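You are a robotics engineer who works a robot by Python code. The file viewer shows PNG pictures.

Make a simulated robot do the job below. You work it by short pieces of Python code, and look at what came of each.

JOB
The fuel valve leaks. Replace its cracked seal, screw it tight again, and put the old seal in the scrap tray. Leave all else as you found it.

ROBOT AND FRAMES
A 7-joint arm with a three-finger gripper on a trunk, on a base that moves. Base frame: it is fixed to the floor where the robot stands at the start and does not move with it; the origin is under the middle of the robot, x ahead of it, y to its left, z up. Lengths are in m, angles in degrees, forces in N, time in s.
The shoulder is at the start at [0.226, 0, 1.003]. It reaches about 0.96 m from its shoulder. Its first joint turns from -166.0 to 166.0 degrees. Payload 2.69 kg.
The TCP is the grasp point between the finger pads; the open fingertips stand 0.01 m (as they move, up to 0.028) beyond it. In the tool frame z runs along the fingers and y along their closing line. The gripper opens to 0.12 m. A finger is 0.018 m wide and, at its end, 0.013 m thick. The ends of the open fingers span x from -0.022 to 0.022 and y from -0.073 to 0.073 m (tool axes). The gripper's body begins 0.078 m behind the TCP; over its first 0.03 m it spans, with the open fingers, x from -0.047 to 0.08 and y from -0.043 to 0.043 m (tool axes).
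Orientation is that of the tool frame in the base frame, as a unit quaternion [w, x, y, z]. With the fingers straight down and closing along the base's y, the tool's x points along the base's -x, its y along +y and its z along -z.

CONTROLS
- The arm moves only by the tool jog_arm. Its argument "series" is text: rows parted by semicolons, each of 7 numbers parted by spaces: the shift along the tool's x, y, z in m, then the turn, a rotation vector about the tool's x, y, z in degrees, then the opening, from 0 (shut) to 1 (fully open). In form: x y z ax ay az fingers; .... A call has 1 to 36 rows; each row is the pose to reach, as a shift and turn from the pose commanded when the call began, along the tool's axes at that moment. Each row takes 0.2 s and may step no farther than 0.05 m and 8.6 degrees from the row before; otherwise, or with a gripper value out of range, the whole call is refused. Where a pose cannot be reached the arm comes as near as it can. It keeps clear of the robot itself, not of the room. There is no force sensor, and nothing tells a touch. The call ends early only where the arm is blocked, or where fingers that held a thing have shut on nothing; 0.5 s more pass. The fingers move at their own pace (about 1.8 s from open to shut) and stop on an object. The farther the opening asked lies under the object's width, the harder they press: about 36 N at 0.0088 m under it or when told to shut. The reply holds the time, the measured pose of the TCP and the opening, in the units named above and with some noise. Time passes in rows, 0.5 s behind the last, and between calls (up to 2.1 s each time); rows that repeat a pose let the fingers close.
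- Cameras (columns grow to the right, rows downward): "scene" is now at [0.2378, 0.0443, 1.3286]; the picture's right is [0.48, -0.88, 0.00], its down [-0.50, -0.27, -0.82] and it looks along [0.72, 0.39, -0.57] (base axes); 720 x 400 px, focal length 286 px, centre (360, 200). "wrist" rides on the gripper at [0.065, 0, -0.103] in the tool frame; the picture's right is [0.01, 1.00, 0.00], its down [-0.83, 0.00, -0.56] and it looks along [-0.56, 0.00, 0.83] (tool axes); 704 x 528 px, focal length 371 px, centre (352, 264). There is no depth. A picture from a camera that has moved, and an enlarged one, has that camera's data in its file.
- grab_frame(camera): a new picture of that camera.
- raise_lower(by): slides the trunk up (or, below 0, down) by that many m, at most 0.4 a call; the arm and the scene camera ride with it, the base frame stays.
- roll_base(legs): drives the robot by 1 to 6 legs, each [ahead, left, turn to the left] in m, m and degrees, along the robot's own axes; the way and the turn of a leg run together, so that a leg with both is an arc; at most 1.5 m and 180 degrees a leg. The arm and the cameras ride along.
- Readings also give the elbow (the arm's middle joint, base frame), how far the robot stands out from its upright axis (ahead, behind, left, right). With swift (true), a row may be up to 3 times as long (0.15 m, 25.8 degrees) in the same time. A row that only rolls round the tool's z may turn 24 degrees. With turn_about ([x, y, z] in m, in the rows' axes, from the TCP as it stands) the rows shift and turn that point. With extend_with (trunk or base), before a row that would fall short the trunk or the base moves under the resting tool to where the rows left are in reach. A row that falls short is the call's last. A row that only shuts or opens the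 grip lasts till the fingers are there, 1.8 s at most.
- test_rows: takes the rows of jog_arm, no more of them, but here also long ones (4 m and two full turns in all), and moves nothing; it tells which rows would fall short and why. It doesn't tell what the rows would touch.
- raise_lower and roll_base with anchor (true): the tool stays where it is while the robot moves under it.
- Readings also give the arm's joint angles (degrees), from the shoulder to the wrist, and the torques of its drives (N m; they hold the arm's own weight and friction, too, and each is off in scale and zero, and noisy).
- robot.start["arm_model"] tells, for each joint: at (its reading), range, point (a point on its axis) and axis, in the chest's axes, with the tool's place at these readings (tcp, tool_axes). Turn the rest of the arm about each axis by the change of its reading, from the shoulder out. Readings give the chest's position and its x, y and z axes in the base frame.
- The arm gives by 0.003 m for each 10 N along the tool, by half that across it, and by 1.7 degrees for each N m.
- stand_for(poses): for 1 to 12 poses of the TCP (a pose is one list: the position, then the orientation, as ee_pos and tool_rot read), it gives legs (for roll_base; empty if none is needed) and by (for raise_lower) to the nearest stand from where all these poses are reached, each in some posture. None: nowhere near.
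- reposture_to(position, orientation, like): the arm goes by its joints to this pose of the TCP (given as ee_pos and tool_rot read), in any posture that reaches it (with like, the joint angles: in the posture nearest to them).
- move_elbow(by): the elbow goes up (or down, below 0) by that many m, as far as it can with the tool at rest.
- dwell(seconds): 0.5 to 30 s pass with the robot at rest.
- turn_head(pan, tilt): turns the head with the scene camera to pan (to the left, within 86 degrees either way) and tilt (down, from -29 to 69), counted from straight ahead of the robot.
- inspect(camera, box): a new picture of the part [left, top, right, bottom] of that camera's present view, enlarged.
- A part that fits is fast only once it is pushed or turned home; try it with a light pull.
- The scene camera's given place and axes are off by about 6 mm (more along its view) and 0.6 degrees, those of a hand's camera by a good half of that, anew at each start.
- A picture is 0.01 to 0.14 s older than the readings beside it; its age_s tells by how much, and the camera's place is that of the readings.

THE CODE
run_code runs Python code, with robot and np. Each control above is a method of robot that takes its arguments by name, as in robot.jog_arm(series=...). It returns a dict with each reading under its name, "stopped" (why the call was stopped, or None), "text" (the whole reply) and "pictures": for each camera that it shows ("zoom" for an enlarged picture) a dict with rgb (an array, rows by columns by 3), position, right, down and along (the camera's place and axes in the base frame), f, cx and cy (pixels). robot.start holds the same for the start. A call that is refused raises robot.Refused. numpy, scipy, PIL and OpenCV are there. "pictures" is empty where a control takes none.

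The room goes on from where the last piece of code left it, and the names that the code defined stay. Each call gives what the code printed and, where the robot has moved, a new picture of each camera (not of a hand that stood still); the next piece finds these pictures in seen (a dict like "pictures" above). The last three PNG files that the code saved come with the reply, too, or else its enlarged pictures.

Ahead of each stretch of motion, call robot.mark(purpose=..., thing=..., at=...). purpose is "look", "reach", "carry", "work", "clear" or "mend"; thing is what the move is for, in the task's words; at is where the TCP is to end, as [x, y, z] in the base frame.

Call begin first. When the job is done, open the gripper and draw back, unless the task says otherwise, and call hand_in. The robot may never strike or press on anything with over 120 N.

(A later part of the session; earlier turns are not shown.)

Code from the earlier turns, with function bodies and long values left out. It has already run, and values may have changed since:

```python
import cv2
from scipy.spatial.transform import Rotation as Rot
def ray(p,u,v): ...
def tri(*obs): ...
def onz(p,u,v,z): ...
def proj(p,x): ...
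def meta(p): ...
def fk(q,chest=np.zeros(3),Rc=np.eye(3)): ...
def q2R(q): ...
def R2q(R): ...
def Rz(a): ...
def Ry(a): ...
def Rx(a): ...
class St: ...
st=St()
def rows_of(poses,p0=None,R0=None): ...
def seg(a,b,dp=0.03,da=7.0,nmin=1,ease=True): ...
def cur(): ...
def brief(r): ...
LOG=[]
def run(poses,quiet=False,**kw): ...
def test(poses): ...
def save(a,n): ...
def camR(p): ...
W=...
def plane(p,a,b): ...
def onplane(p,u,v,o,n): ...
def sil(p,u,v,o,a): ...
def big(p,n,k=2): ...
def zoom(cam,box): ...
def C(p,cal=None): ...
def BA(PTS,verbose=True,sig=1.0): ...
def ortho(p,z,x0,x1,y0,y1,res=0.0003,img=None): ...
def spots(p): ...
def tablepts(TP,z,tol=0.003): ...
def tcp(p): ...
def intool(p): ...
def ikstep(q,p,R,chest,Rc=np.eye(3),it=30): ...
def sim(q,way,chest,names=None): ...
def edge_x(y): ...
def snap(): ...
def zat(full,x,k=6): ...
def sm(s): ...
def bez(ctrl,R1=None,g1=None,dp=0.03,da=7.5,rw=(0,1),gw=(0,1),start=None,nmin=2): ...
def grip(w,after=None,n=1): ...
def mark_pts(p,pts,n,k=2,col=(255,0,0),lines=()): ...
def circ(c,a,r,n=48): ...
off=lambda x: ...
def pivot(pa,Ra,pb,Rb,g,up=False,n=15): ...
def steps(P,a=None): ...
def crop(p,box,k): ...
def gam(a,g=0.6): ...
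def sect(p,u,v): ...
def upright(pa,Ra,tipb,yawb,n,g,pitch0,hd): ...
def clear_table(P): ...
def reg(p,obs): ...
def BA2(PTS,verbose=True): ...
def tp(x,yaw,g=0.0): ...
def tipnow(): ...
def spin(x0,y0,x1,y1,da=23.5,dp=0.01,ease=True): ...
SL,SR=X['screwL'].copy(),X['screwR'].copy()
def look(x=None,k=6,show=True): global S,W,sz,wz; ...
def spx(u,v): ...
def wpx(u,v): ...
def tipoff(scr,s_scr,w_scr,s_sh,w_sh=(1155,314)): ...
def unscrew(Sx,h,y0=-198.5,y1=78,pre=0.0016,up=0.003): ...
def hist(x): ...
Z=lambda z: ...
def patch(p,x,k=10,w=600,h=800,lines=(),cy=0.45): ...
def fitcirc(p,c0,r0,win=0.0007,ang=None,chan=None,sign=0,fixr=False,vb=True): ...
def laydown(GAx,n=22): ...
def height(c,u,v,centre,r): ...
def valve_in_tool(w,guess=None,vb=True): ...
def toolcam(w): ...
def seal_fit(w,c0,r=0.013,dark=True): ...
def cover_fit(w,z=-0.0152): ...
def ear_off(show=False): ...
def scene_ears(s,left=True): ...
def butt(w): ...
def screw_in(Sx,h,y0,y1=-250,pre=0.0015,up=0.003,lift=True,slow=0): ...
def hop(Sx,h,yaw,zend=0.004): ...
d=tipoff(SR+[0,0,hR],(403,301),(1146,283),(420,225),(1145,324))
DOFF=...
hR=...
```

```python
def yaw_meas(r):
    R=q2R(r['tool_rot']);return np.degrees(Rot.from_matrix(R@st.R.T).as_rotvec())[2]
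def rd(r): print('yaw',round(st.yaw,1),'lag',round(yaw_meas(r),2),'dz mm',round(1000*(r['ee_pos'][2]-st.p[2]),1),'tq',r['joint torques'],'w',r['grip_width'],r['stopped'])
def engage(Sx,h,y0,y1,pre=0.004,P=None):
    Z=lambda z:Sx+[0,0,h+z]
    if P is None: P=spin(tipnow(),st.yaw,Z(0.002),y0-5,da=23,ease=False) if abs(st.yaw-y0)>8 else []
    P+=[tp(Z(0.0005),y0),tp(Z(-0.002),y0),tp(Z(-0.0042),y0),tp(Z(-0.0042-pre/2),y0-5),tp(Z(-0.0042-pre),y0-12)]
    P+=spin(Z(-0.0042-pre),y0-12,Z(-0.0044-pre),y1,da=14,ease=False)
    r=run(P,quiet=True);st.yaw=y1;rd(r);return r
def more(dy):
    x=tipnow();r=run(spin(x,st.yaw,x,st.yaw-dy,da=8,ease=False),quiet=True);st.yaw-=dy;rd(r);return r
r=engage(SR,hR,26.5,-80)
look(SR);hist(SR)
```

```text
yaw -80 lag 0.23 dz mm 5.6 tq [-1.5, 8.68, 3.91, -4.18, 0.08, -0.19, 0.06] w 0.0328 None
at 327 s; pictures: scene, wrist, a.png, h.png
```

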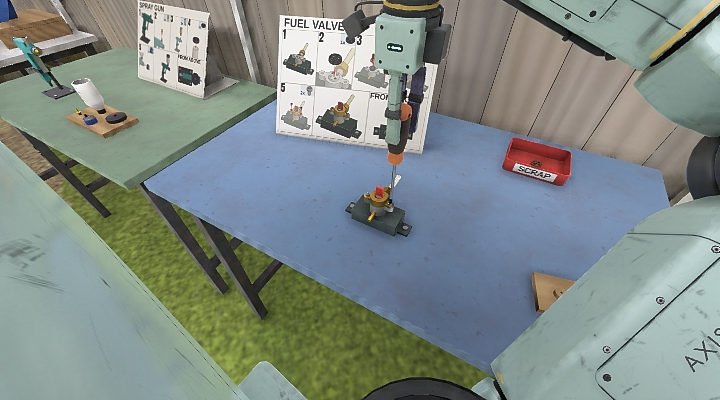

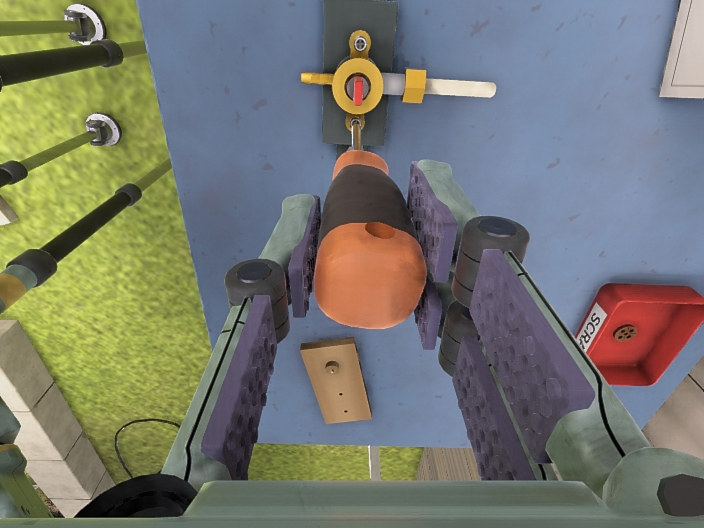

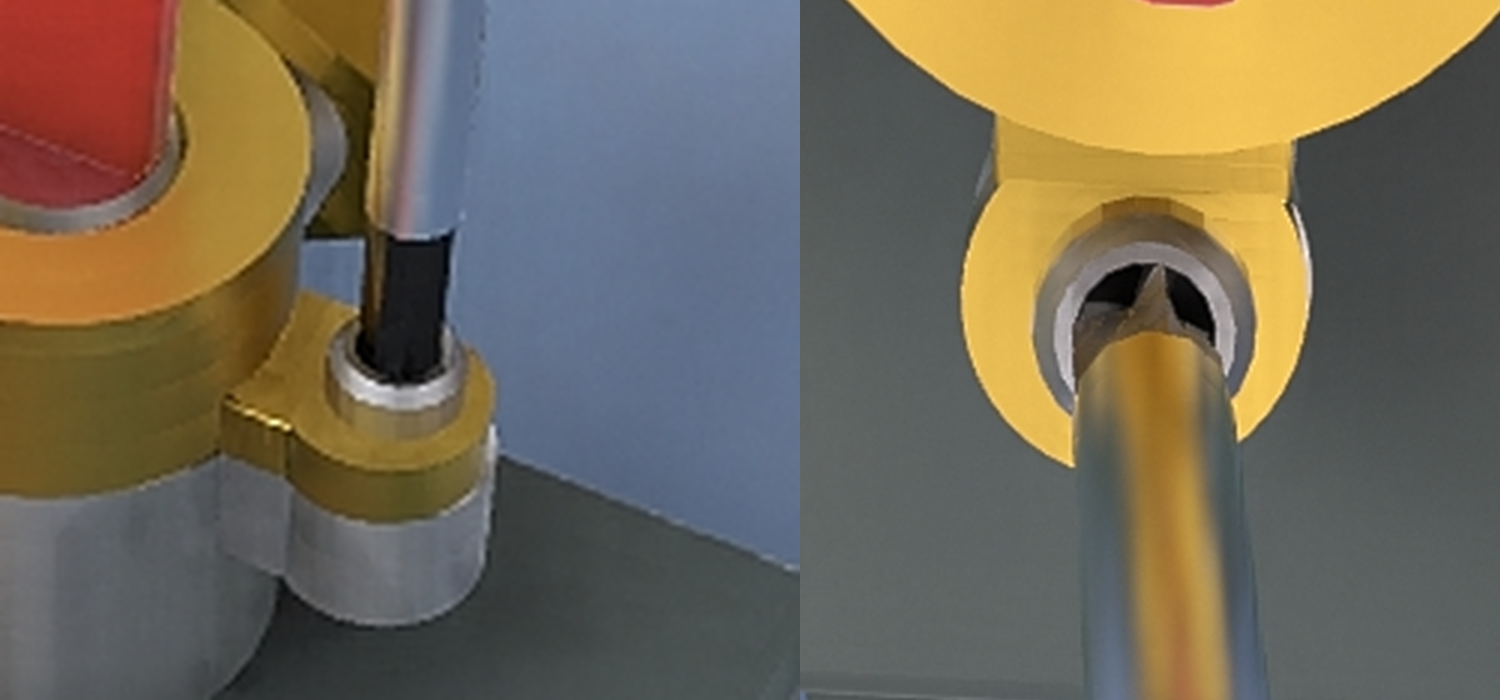

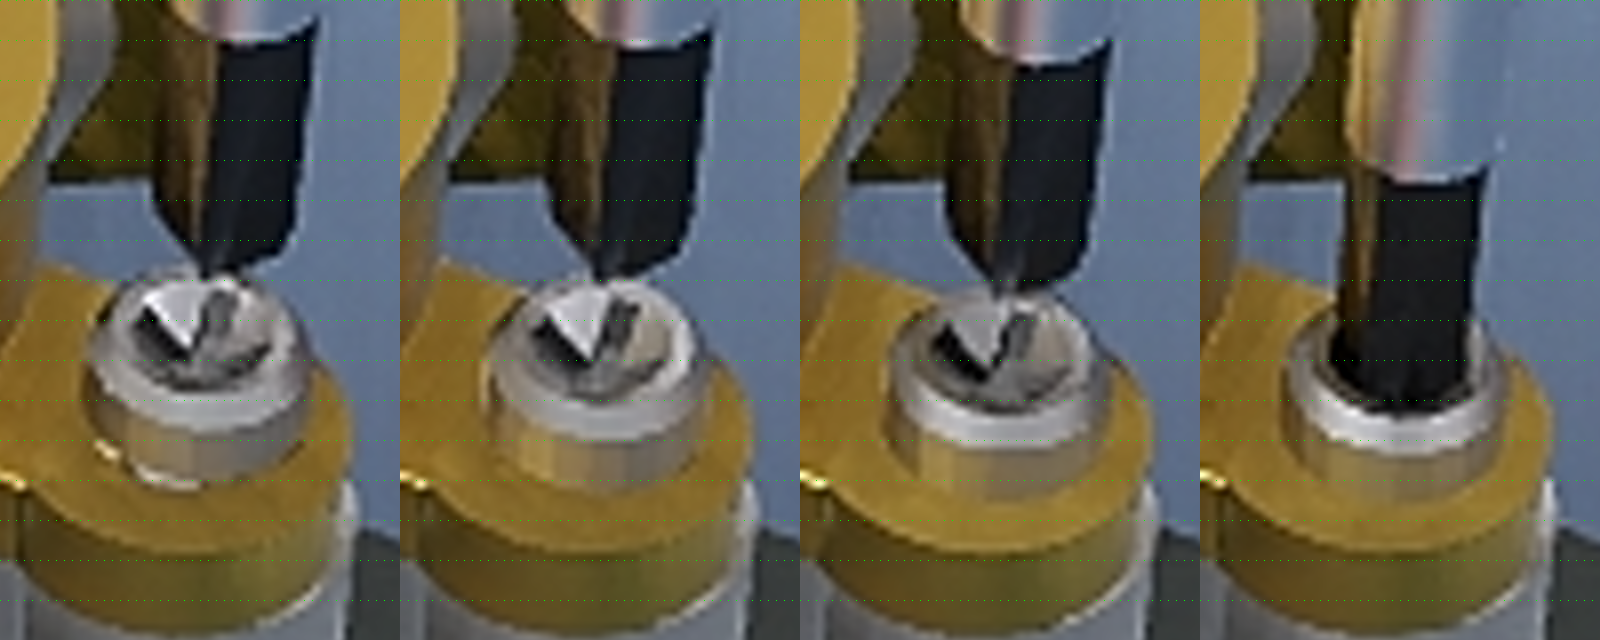

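```python
save(np.hstack([gam(crop(wz,(280,220,390,320),7),0.5),crop(sz,(st.sbox[0]+55,st.sbox[1]+45,st.sbox[0]+105,st.sbox[1]+95),14)]),'b.png')
g=robot.grab_frame(camera='scene');print({k:v for k,v in g.items() if k not in('pictures',)})
for c,r in LOG[-60:]:
    print(r['t'],np.round(1000*(np.array(r['ee_pos'])-c[0]),1),r['joint angles'][-1],r['joint torques'])
```

```text
{'stopped': None, 'text': 'taken', 'taken': ''}
138.4 [-0.5  0.3  2.7] -33.1 [-1.75, 10.3, 5.3, -4.74, -0.04, 0.02, 0.06]
140.7 [ 0.2 -0.1  1.1] -163.6 [-2.08, 11.49, 6.49, -6.19, 0.17, 0.09, 0.03]
145.9 [0.4 0.4 1.4] -45.7 [-2.56, 13.01, 5.37, -3.04, -1.45, 1.37, 0.1]
146.7 [0.4 0.4 1.8] -45.7 [-2.09, 11.53, 5.18, -1.95, -1.31, 1.29, 0.03]
152.6 [-1.6  0.6  1.2] -3.4 [-1.37, 10.39, 6.86, -5.19, 0.0, -0.06, 0.02]
155.1 [0.1 0.5 1.3] -2.8 [-1.17, 11.14, 7.1, -4.63, -0.02, -0.02, 0.02]
156.1 [0.7 0.1 0.9] -3.0 [-1.99, 11.48, 7.06, -5.21, 0.1, 0.11, -0.07]
161.5 [ 0.5 -0.1  2.8] 10.6 [-2.28, 8.63, 5.17, -4.71, -0.09, 0.01, -0.03]
164.4 [ 1.6 -0.1  1.9] -3.9 [-2.2, 11.19, 7.24, -5.37, -0.06, -0.07, 0.04]
166.6 [1.3 1.5 1.2] -3.2 [-1.93, 11.02, 7.35, -5.23, 0.05, 0.06, -0.02]
167.9 [0.5 1.1 2.4] -3.6 [-1.79, 11.47, 7.15, -5.57, 0.05, 0.07, -0.01]
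171.2 [-0.6  0.4  1.6] 15.0 [-1.53, 9.99, 6.72, -5.2, 0.07, 0.04, -0.02]
173.5 [0.5 1.3 0.1] -3.3 [-2.11, 10.83, 7.01, -4.89, -0.11, 0.01, 0.01]
175.5 [-0.4  0.1  1.3] -3.0 [-2.19, 10.74, 7.73, -4.54, 0.01, 0.04, -0.02]
177.2 [2.3 1.2 0.5] -3.5 [-1.98, 11.07, 6.93, -4.65, 0.08, 0.06, 0.06]
181.9 [0.7 1.1 1. ] -76.4 [-1.51, 19.35, 6.26, -1.77, -0.23, -0.31, 0.03]
182.6 [0.9 0.9 0.9] -76.2 [-1.5, 19.25, 6.51, -1.7, -0.08, -0.32, -0.07]
186.5 [-0.7  0.7  1.1] -83.3 [-1.79, 9.82, 6.98, -5.19, 0.02, 0.02, 0.02]
188.7 [0.8 1.2 0.2] -82.8 [-1.84, 10.28, 7.28, -4.62, 0.0, 0.07, 0.0]
189.9 [0.4 0.7 0.3] -83.0 [-1.75, 10.64, 7.25, -5.12, 0.12, 0.14, -0.01]
193.7 [ 0.5 -1.1  1.3] -5.3 [-1.51, 10.43, 7.19, -4.92, 0.12, -0.01, -0.04]
195.7 [ 0.4 -0.5  4.3] -5.1 [-2.48, 9.03, 4.45, -4.05, -0.1, -0.14, 0.03]
197.1 [-0.3 -0.1  0.7] -5.0 [-2.2, 10.68, 7.54, -5.45, 0.19, -0.25, 0.01]
198.0 [-0.4  0.2  1.9] -4.5 [-1.57, 10.42, 7.46, -5.91, -0.02, 0.04, -0.03]
200.5 [-0.3 -0.1  1. ] 14.6 [-1.91, 9.3, 6.69, -5.75, -0.1, -0.01, -0.01]
202.5 [ 0.3 -0.5  0.8] 15.2 [-1.82, 9.63, 6.42, -5.25, 0.03, 0.0, 0.07]
204.9 [ 0.7 -0.1  2.9] -3.6 [-1.62, 10.62, 7.3, -5.08, 0.0, 0.01, -0.04]
206.5 [0.2 0.6 3.1] -3.3 [-1.81, 10.27, 6.15, -4.49, 0.08, -0.09, -0.01]
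207.4 [0.2 1.2 1.3] -3.3 [-1.57, 10.59, 7.05, -4.99, 0.05, 0.04, 0.0]
211.9 [-0.1  0.3  0.8] 10.3 [-1.59, 9.14, 6.32, -5.2, 0.03, 0.02, 0.01]
216.0 [0.1 0.9 0.8] -3.9 [-1.77, 10.54, 7.49, -5.06, -0.06, -0.05, -0.01]
217.5 [0.4 0.4 1.9] -3.2 [-1.3, 10.62, 6.67, -4.79, 0.02, -0.02, 0.01]
219.0 [-0.8  0.6 -0.4] -2.8 [-2.06, 10.4, 7.25, -4.43, -0.03, -0.01, 0.02]
220.4 [0.2 1.2 2.2] -2.8 [-0.78, 9.22, 5.41, -4.59, -0.21, 0.25, -0.02]
221.1 [ 0.8 -0.   2.6] -2.9 [-2.01, 10.71, 7.2, -4.51, 0.03, 0.01, -0.03]
221.6 [ 1.1 -0.2  2.4] -2.9 [-2.03, 10.69, 6.96, -4.94, 0.07, 0.02, 0.02]
222.0 [ 0.1 -0.3  2.1] -2.7 [-2.22, 11.54, 7.17, -4.96, -0.08, 0.01, 0.04]
222.5 [0.2 0.1 2.1] -2.8 [-2.12, 10.76, 6.75, -5.05, -0.21, -0.07, 0.05]
222.9 [0.6 0.6 2.1] -2.9 [-1.71, 10.59, 7.22, -5.04, 0.01, 0.1, -0.03]
223.5 [0.2 1.  2.1] -2.7 [-2.06, 11.42, 6.9, -4.59, 0.02, -0.07, 0.04]
225.2 [ 0.5 -0.4  2. ] -3.1 [-1.88, 10.64, 6.96, -5.7, 0.01, 0.06, 0.03]
231.2 [0.3 0.1 0.8] -40.0 [-2.02, 12.25, 4.68, -2.81, -1.12, 1.33, 0.08]
232.7 [0.1 0.3 1.9] -40.1 [-1.98, 12.21, 4.23, -3.01, -1.07, 1.3, 0.02]
234.1 [0.6 1.7 1. ] -40.4 [-2.24, 12.23, 4.76, -3.17, -1.49, 1.61, 0.01]
238.9 [0.3 1.  2. ] -161.0 [-1.2, 10.79, 6.06, -5.33, -0.03, -0.01, 0.02]
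239.9 [ 0.2 -0.8  1. ] -160.1 [-1.8, 10.85, 6.42, -5.72, 0.11, 0.01, 0.01]
245.0 [0.3 0.7 1.9] 153.5 [-1.97, 10.67, 6.34, -6.71, 0.12, 0.08, 0.03]
251.7 [-0.1 -0.2  1.6] 154.2 [-2.08, 10.66, 6.36, -7.27, 0.14, 0.16, -0.02]
258.4 [-0.8  0.6  0.2] 154.5 [-1.88, 10.63, 5.98, -7.01, 0.07, 0.09, 0.05]
265.1 [0.  1.2 1.4] 154.2 [-1.93, 10.45, 6.51, -6.97, 0.09, 0.15, -0.02]
272.0 [-0.2  1.1  2.1] 154.2 [-1.8, 10.43, 6.31, -6.56, 0.14, 0.04, 0.03]
278.8 [-1.1  1.3  1.9] 154.2 [-1.33, 10.39, 6.25, -7.13, 0.01, 0.13, -0.02]
283.1 [0.  0.5 1. ] -162.5 [-1.68, 11.02, 6.45, -5.65, 0.11, 0.04, 0.01]
288.1 [1.2 0.3 1.5] 151.3 [-2.14, 10.28, 6.25, -7.12, 0.09, 0.11, 0.04]
294.8 [-0.  -0.5  1.6] 149.8 [-2.08, 9.75, 6.22, -7.18, 0.07, 0.11, 0.01]
301.6 [ 0.8 -0.9  2.1] 149.8 [-2.12, 9.78, 5.92, -7.29, 0.09, 0.13, -0.08]
308.3 [-0.4 -1.2  0.1] 150.2 [-1.92, 9.71, 6.54, -6.9, 0.03, 0.11, -0.01]
315.2 [-0.1 -1.2  0.5] 149.7 [-2.2, 9.84, 5.59, -7.3, 0.13, 0.15, -0.02]
321.9 [1.4 0.  2.2] 150.0 [-1.62, 10.03, 6.46, -7.19, 0.13, 0.11, 0.0]
327.2 [0.1 0.7 5.6] -14.4 [-1.5, 8.68, 3.91, -4.18, 0.08, -0.19, 0.06]
at 327 s; pictures: b.png
```

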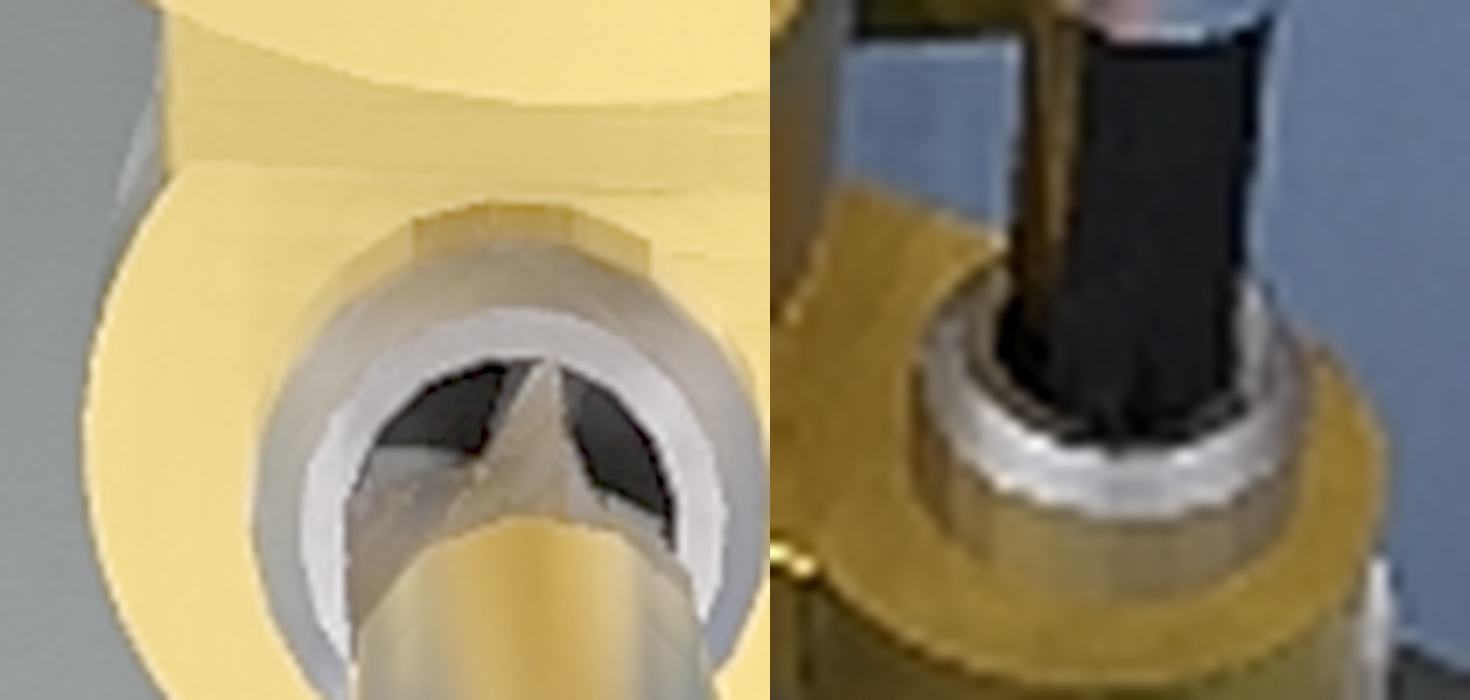

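```python
W0h=W
def wsame(a,b):
    f=lambda z:cv2.cvtColor(np.ascontiguousarray(z['rgb'][150:330,312:428]),cv2.COLOR_RGB2GRAY).astype(float)
    x,y=f(a),f(b);return np.corrcoef(x.ravel(),y.ravel())[0,1]
for i in range(2):
    r=more(16);look(SR,show=False);print(wsame(W,W0h))
    if r['stopped'] or abs(r['joint torques'][-1])>0.2 or (r['ee_pos'][2]-st.p[2])>0.0075: break
look(SR);hist(SR)
```

```text
yaw -96 lag 0.16 dz mm 5.4 tq [-2.31, 8.42, 2.98, -5.19, 0.08, 0.17, 0.03] w 0.0328 None
0.9685321267261814
yaw -112 lag 0.24 dz mm 5.4 tq [-2.06, 8.47, 3.59, -4.56, 0.5, 0.14, 0.1] w 0.0328 None
0.9514951013254824
at 329 s; pictures: scene, wrist, a.png, h.png
```

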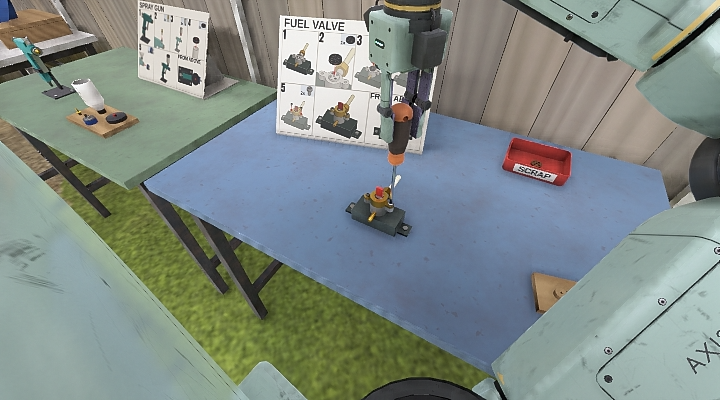

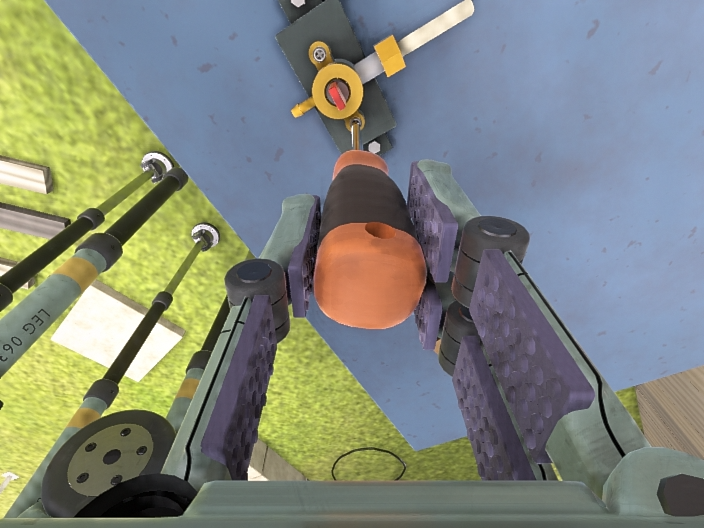

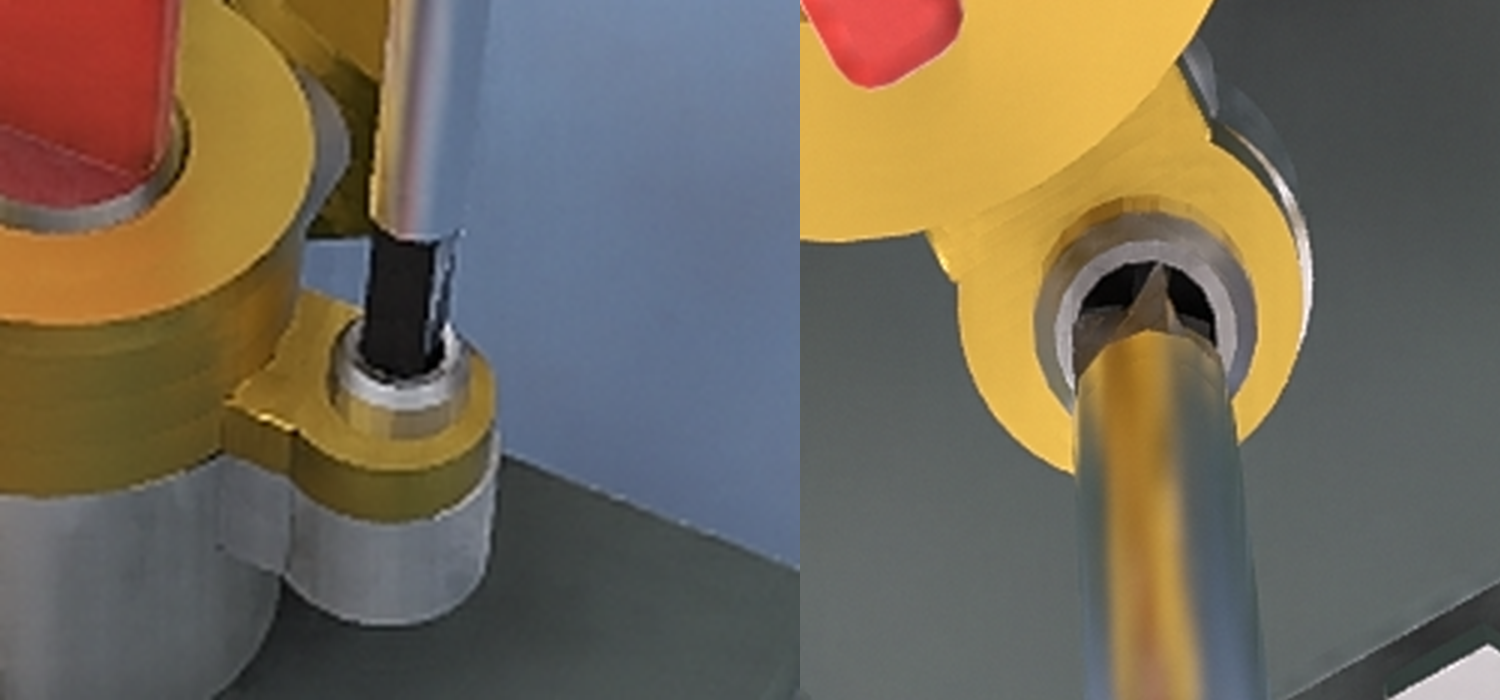

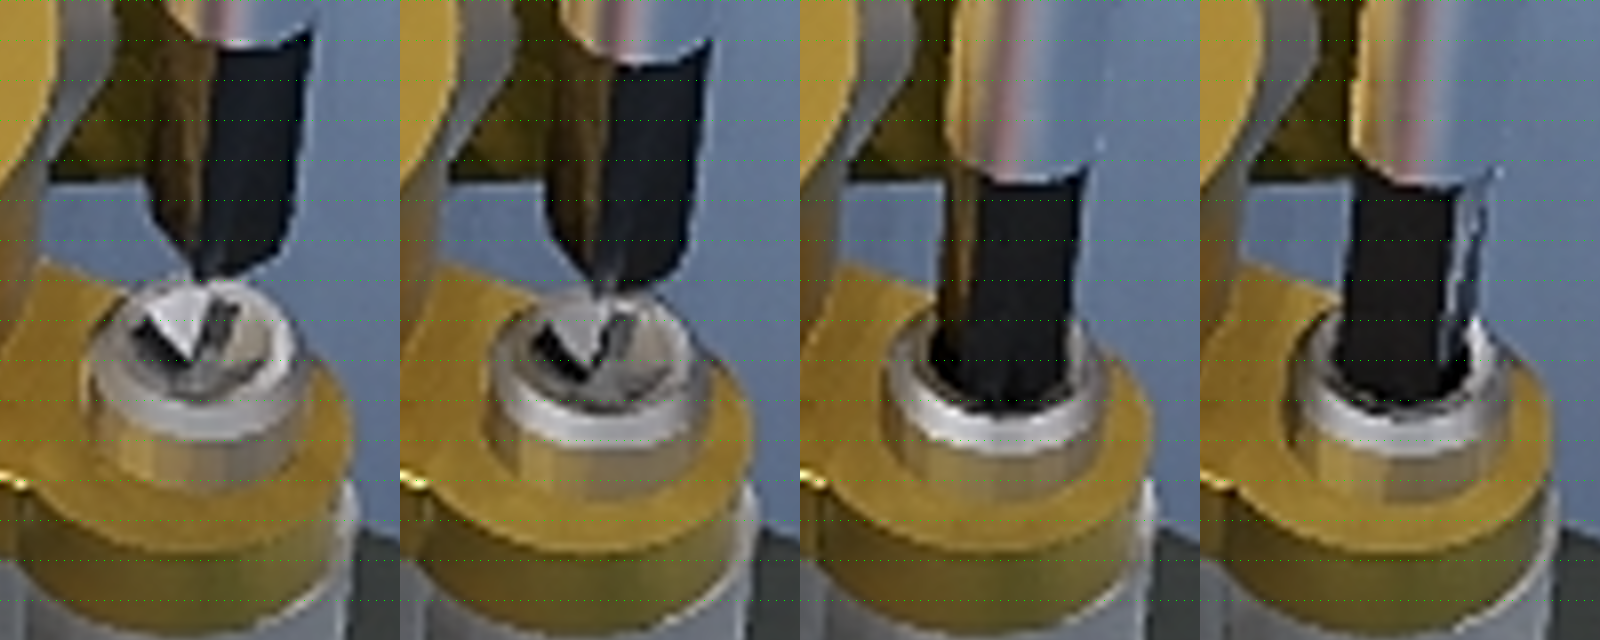

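```python
for dy in (24,24,16,16):
    r=more(dy);look(SR,show=False);print(wsame(W,W0h))
    if r['stopped'] or abs(r['joint torques'][-1])>0.2 or (r['ee_pos'][2]-st.p[2])>0.0075 or r['grip_width']>0.0333: break
look(SR);hist(SR)
```

```text
yaw -136 lag 0.31 dz mm 5.8 tq [-2.46, 8.46, 3.71, -4.46, 0.17, 0.07, 0.15] w 0.0328 None
0.8931596659707559
yaw -160 lag 0.73 dz mm 5.4 tq [-1.38, 8.41, 3.04, -4.68, 0.16, 0.08, 0.36] w 0.0328 None
0.8386208338235233
at 331 s; pictures: scene, wrist, a.png, h.png
```

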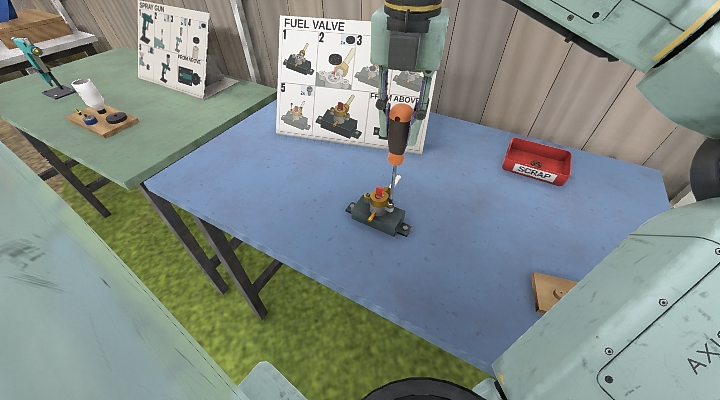

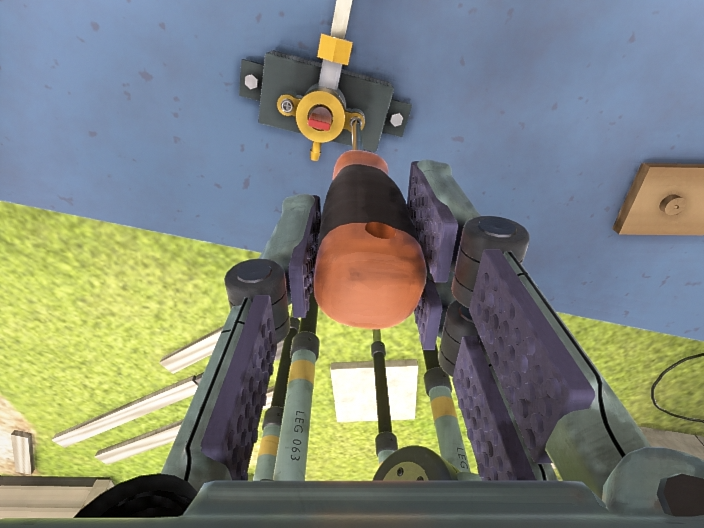

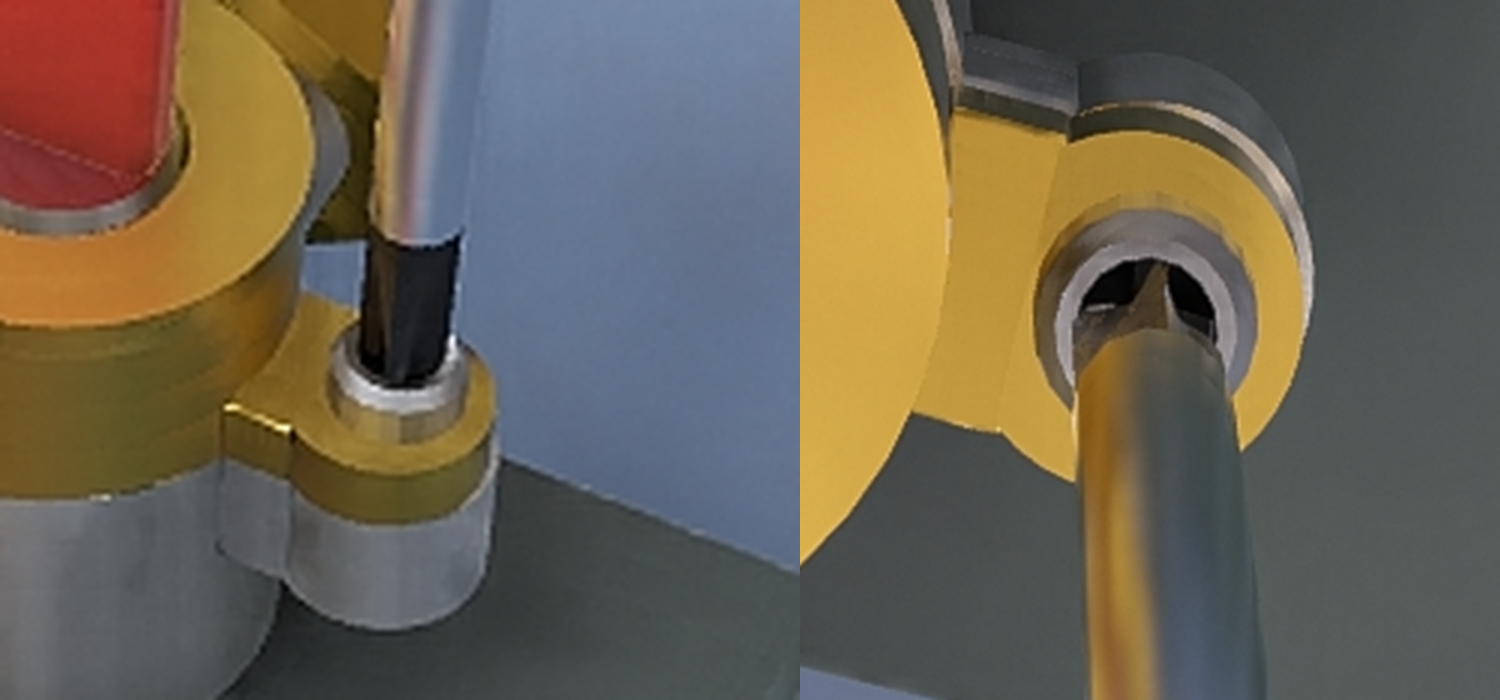

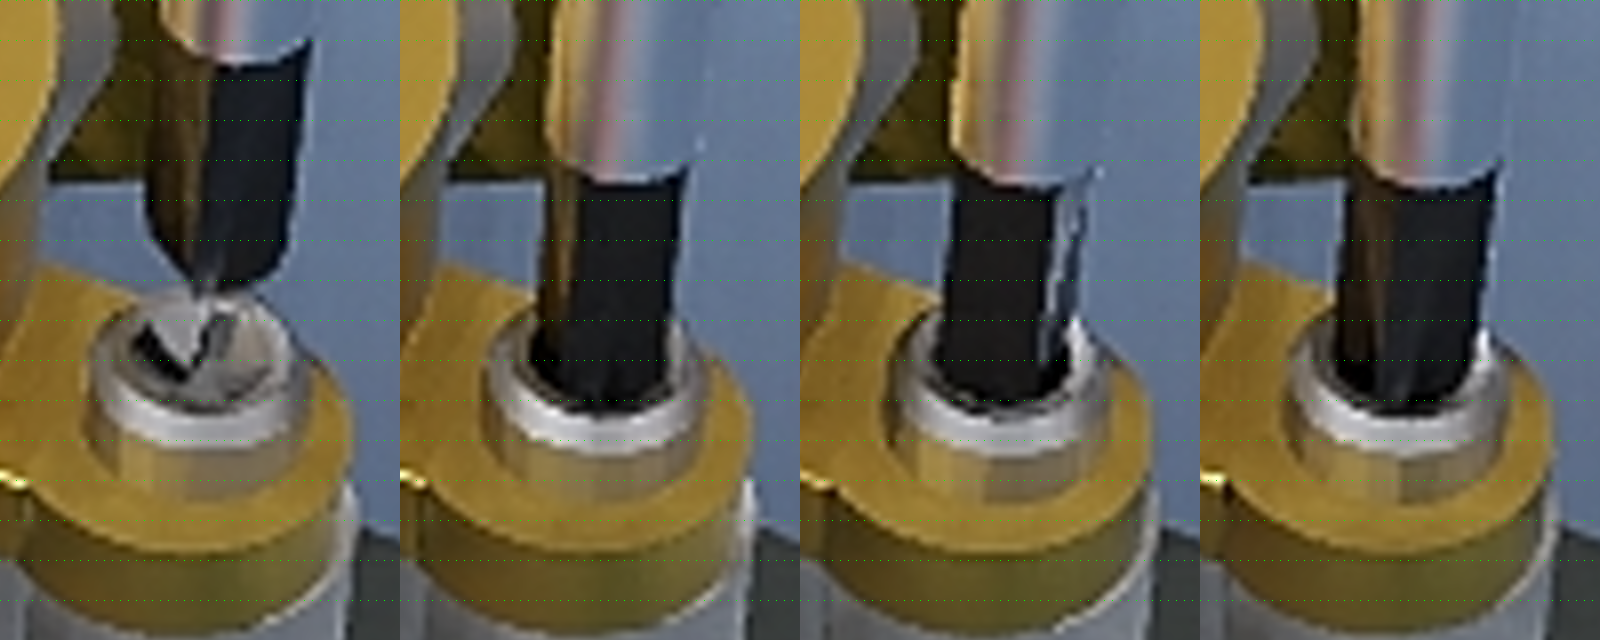

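```python
r=more(11);look(SR);hist(SR)
save(np.hstack([gam(crop(wz,(280,220,390,320),7),0.5),crop(W,(282,140,457,340),4)[:700]]),'b.png')
```

```text
yaw -171 lag 0.98 dz mm 5.4 tq [-1.22, 8.4, 3.21, -4.67, -0.06, -0.13, 0.39] w 0.0328 None
at 332 s; pictures: scene, wrist, a.png, h.png, b.png
```

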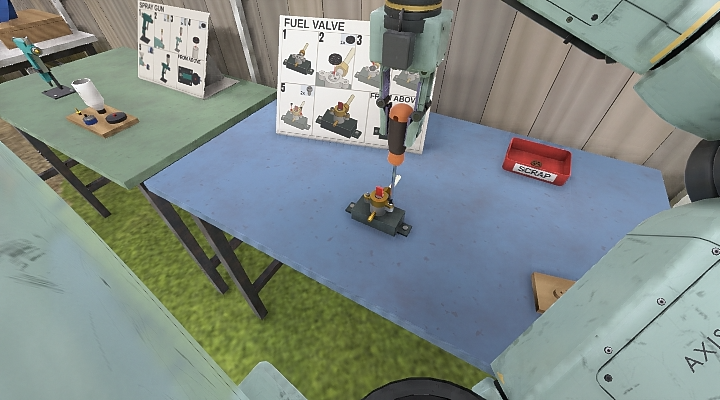

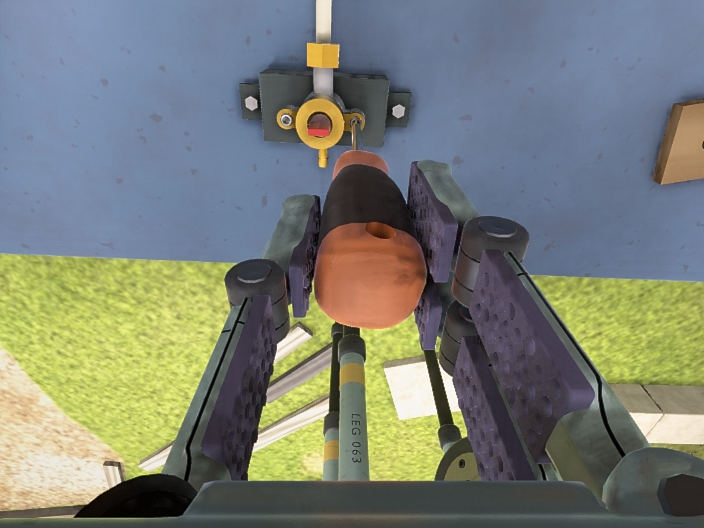

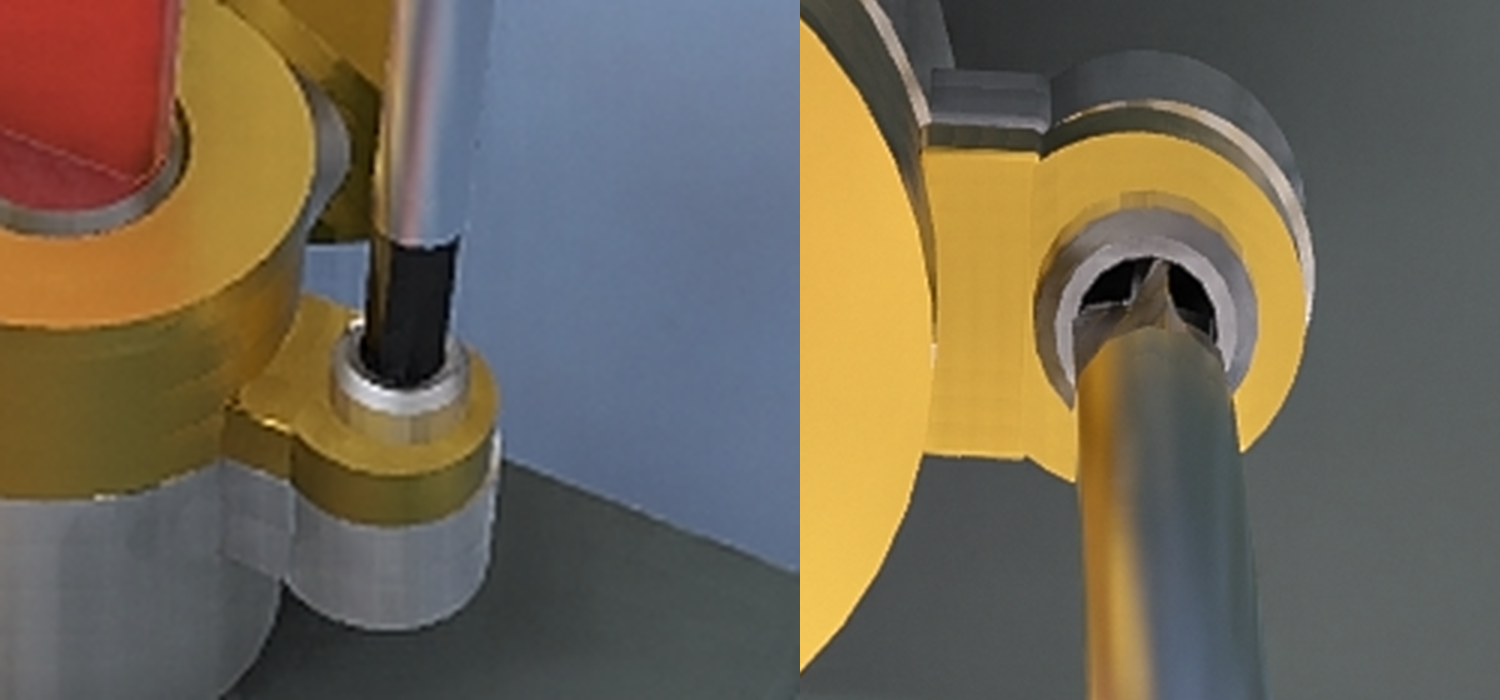

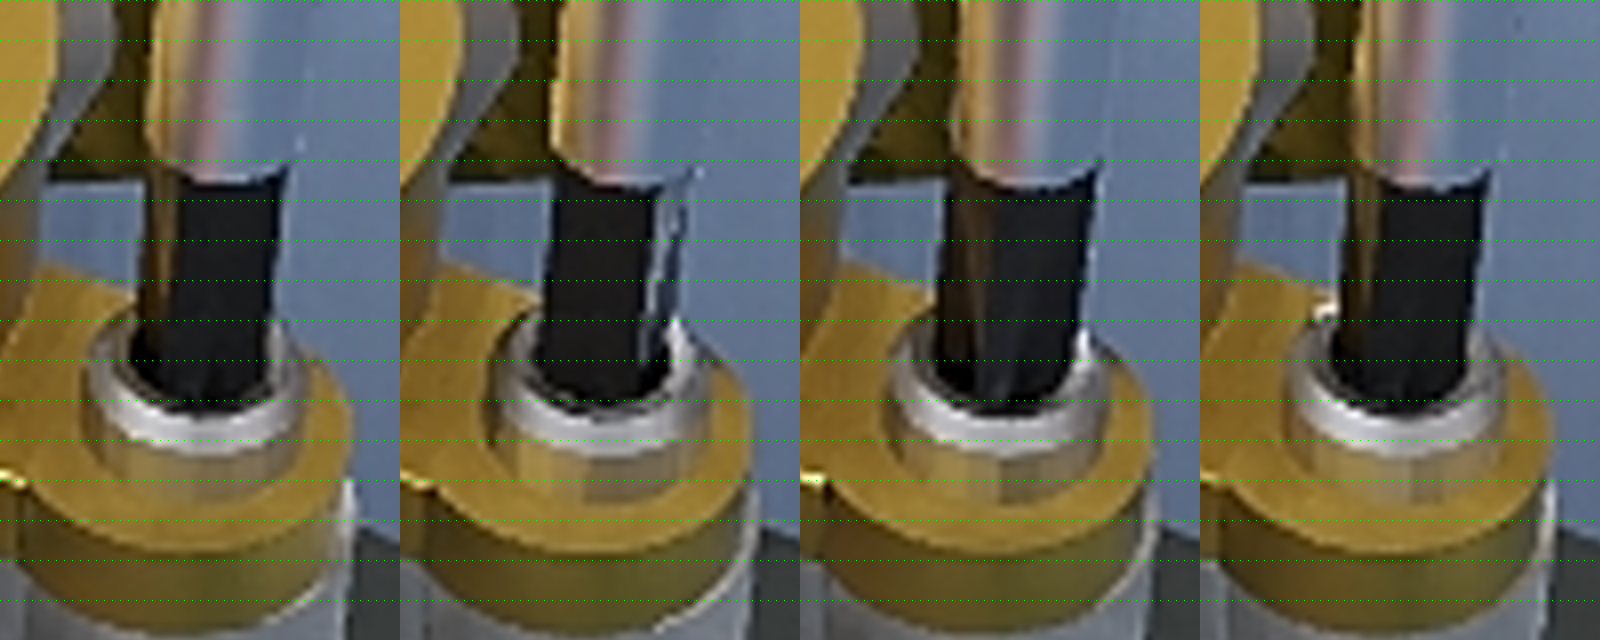

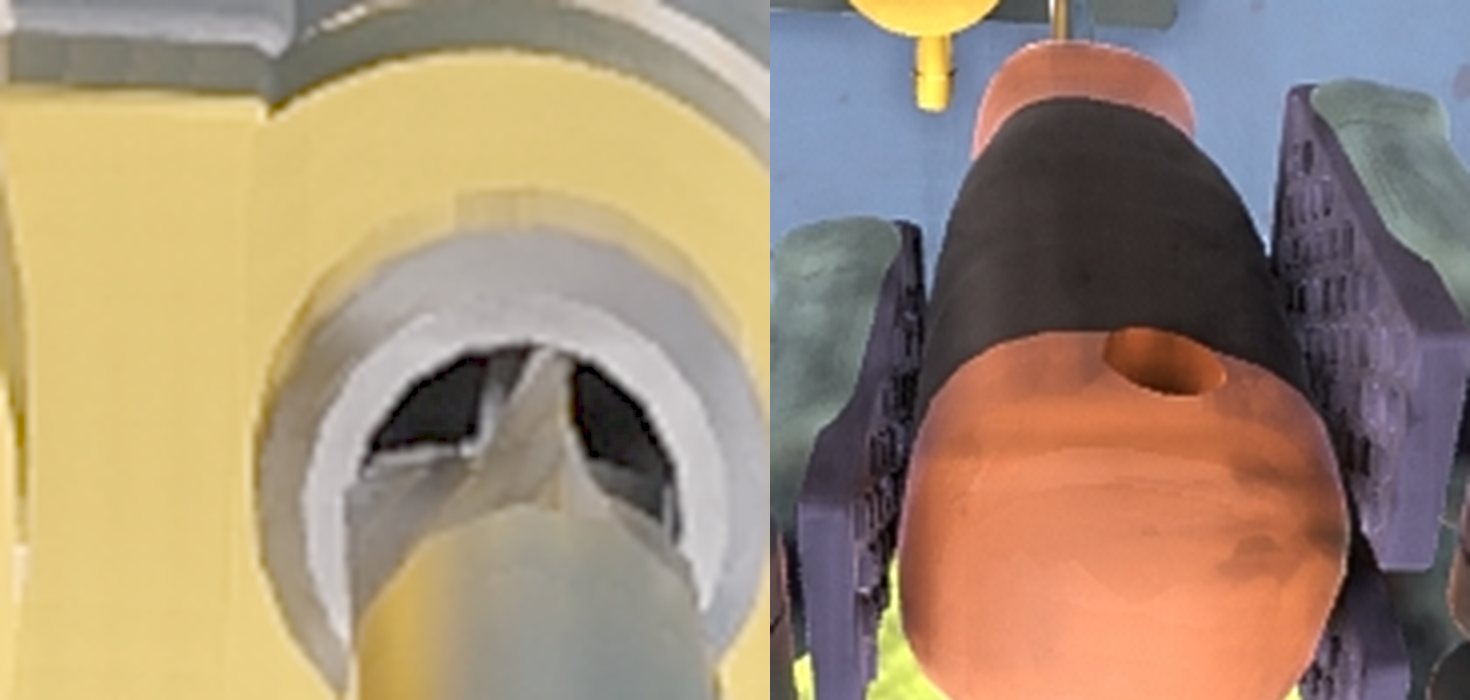

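```python
wz0=wz
r=more(8);look(SR)
save(np.hstack([gam(crop(wz0,(280,220,390,320),7),0.5),gam(crop(wz,(280,220,390,320),7),0.5)]),'b.png')
```

```text
yaw -179 lag 1.18 dz mm 5.4 tq [-1.46, 9.12, 3.5, -5.35, -0.07, 0.32, 0.35] w 0.0328 None
at 333 s; pictures: scene, wrist, a.png, b.png
```

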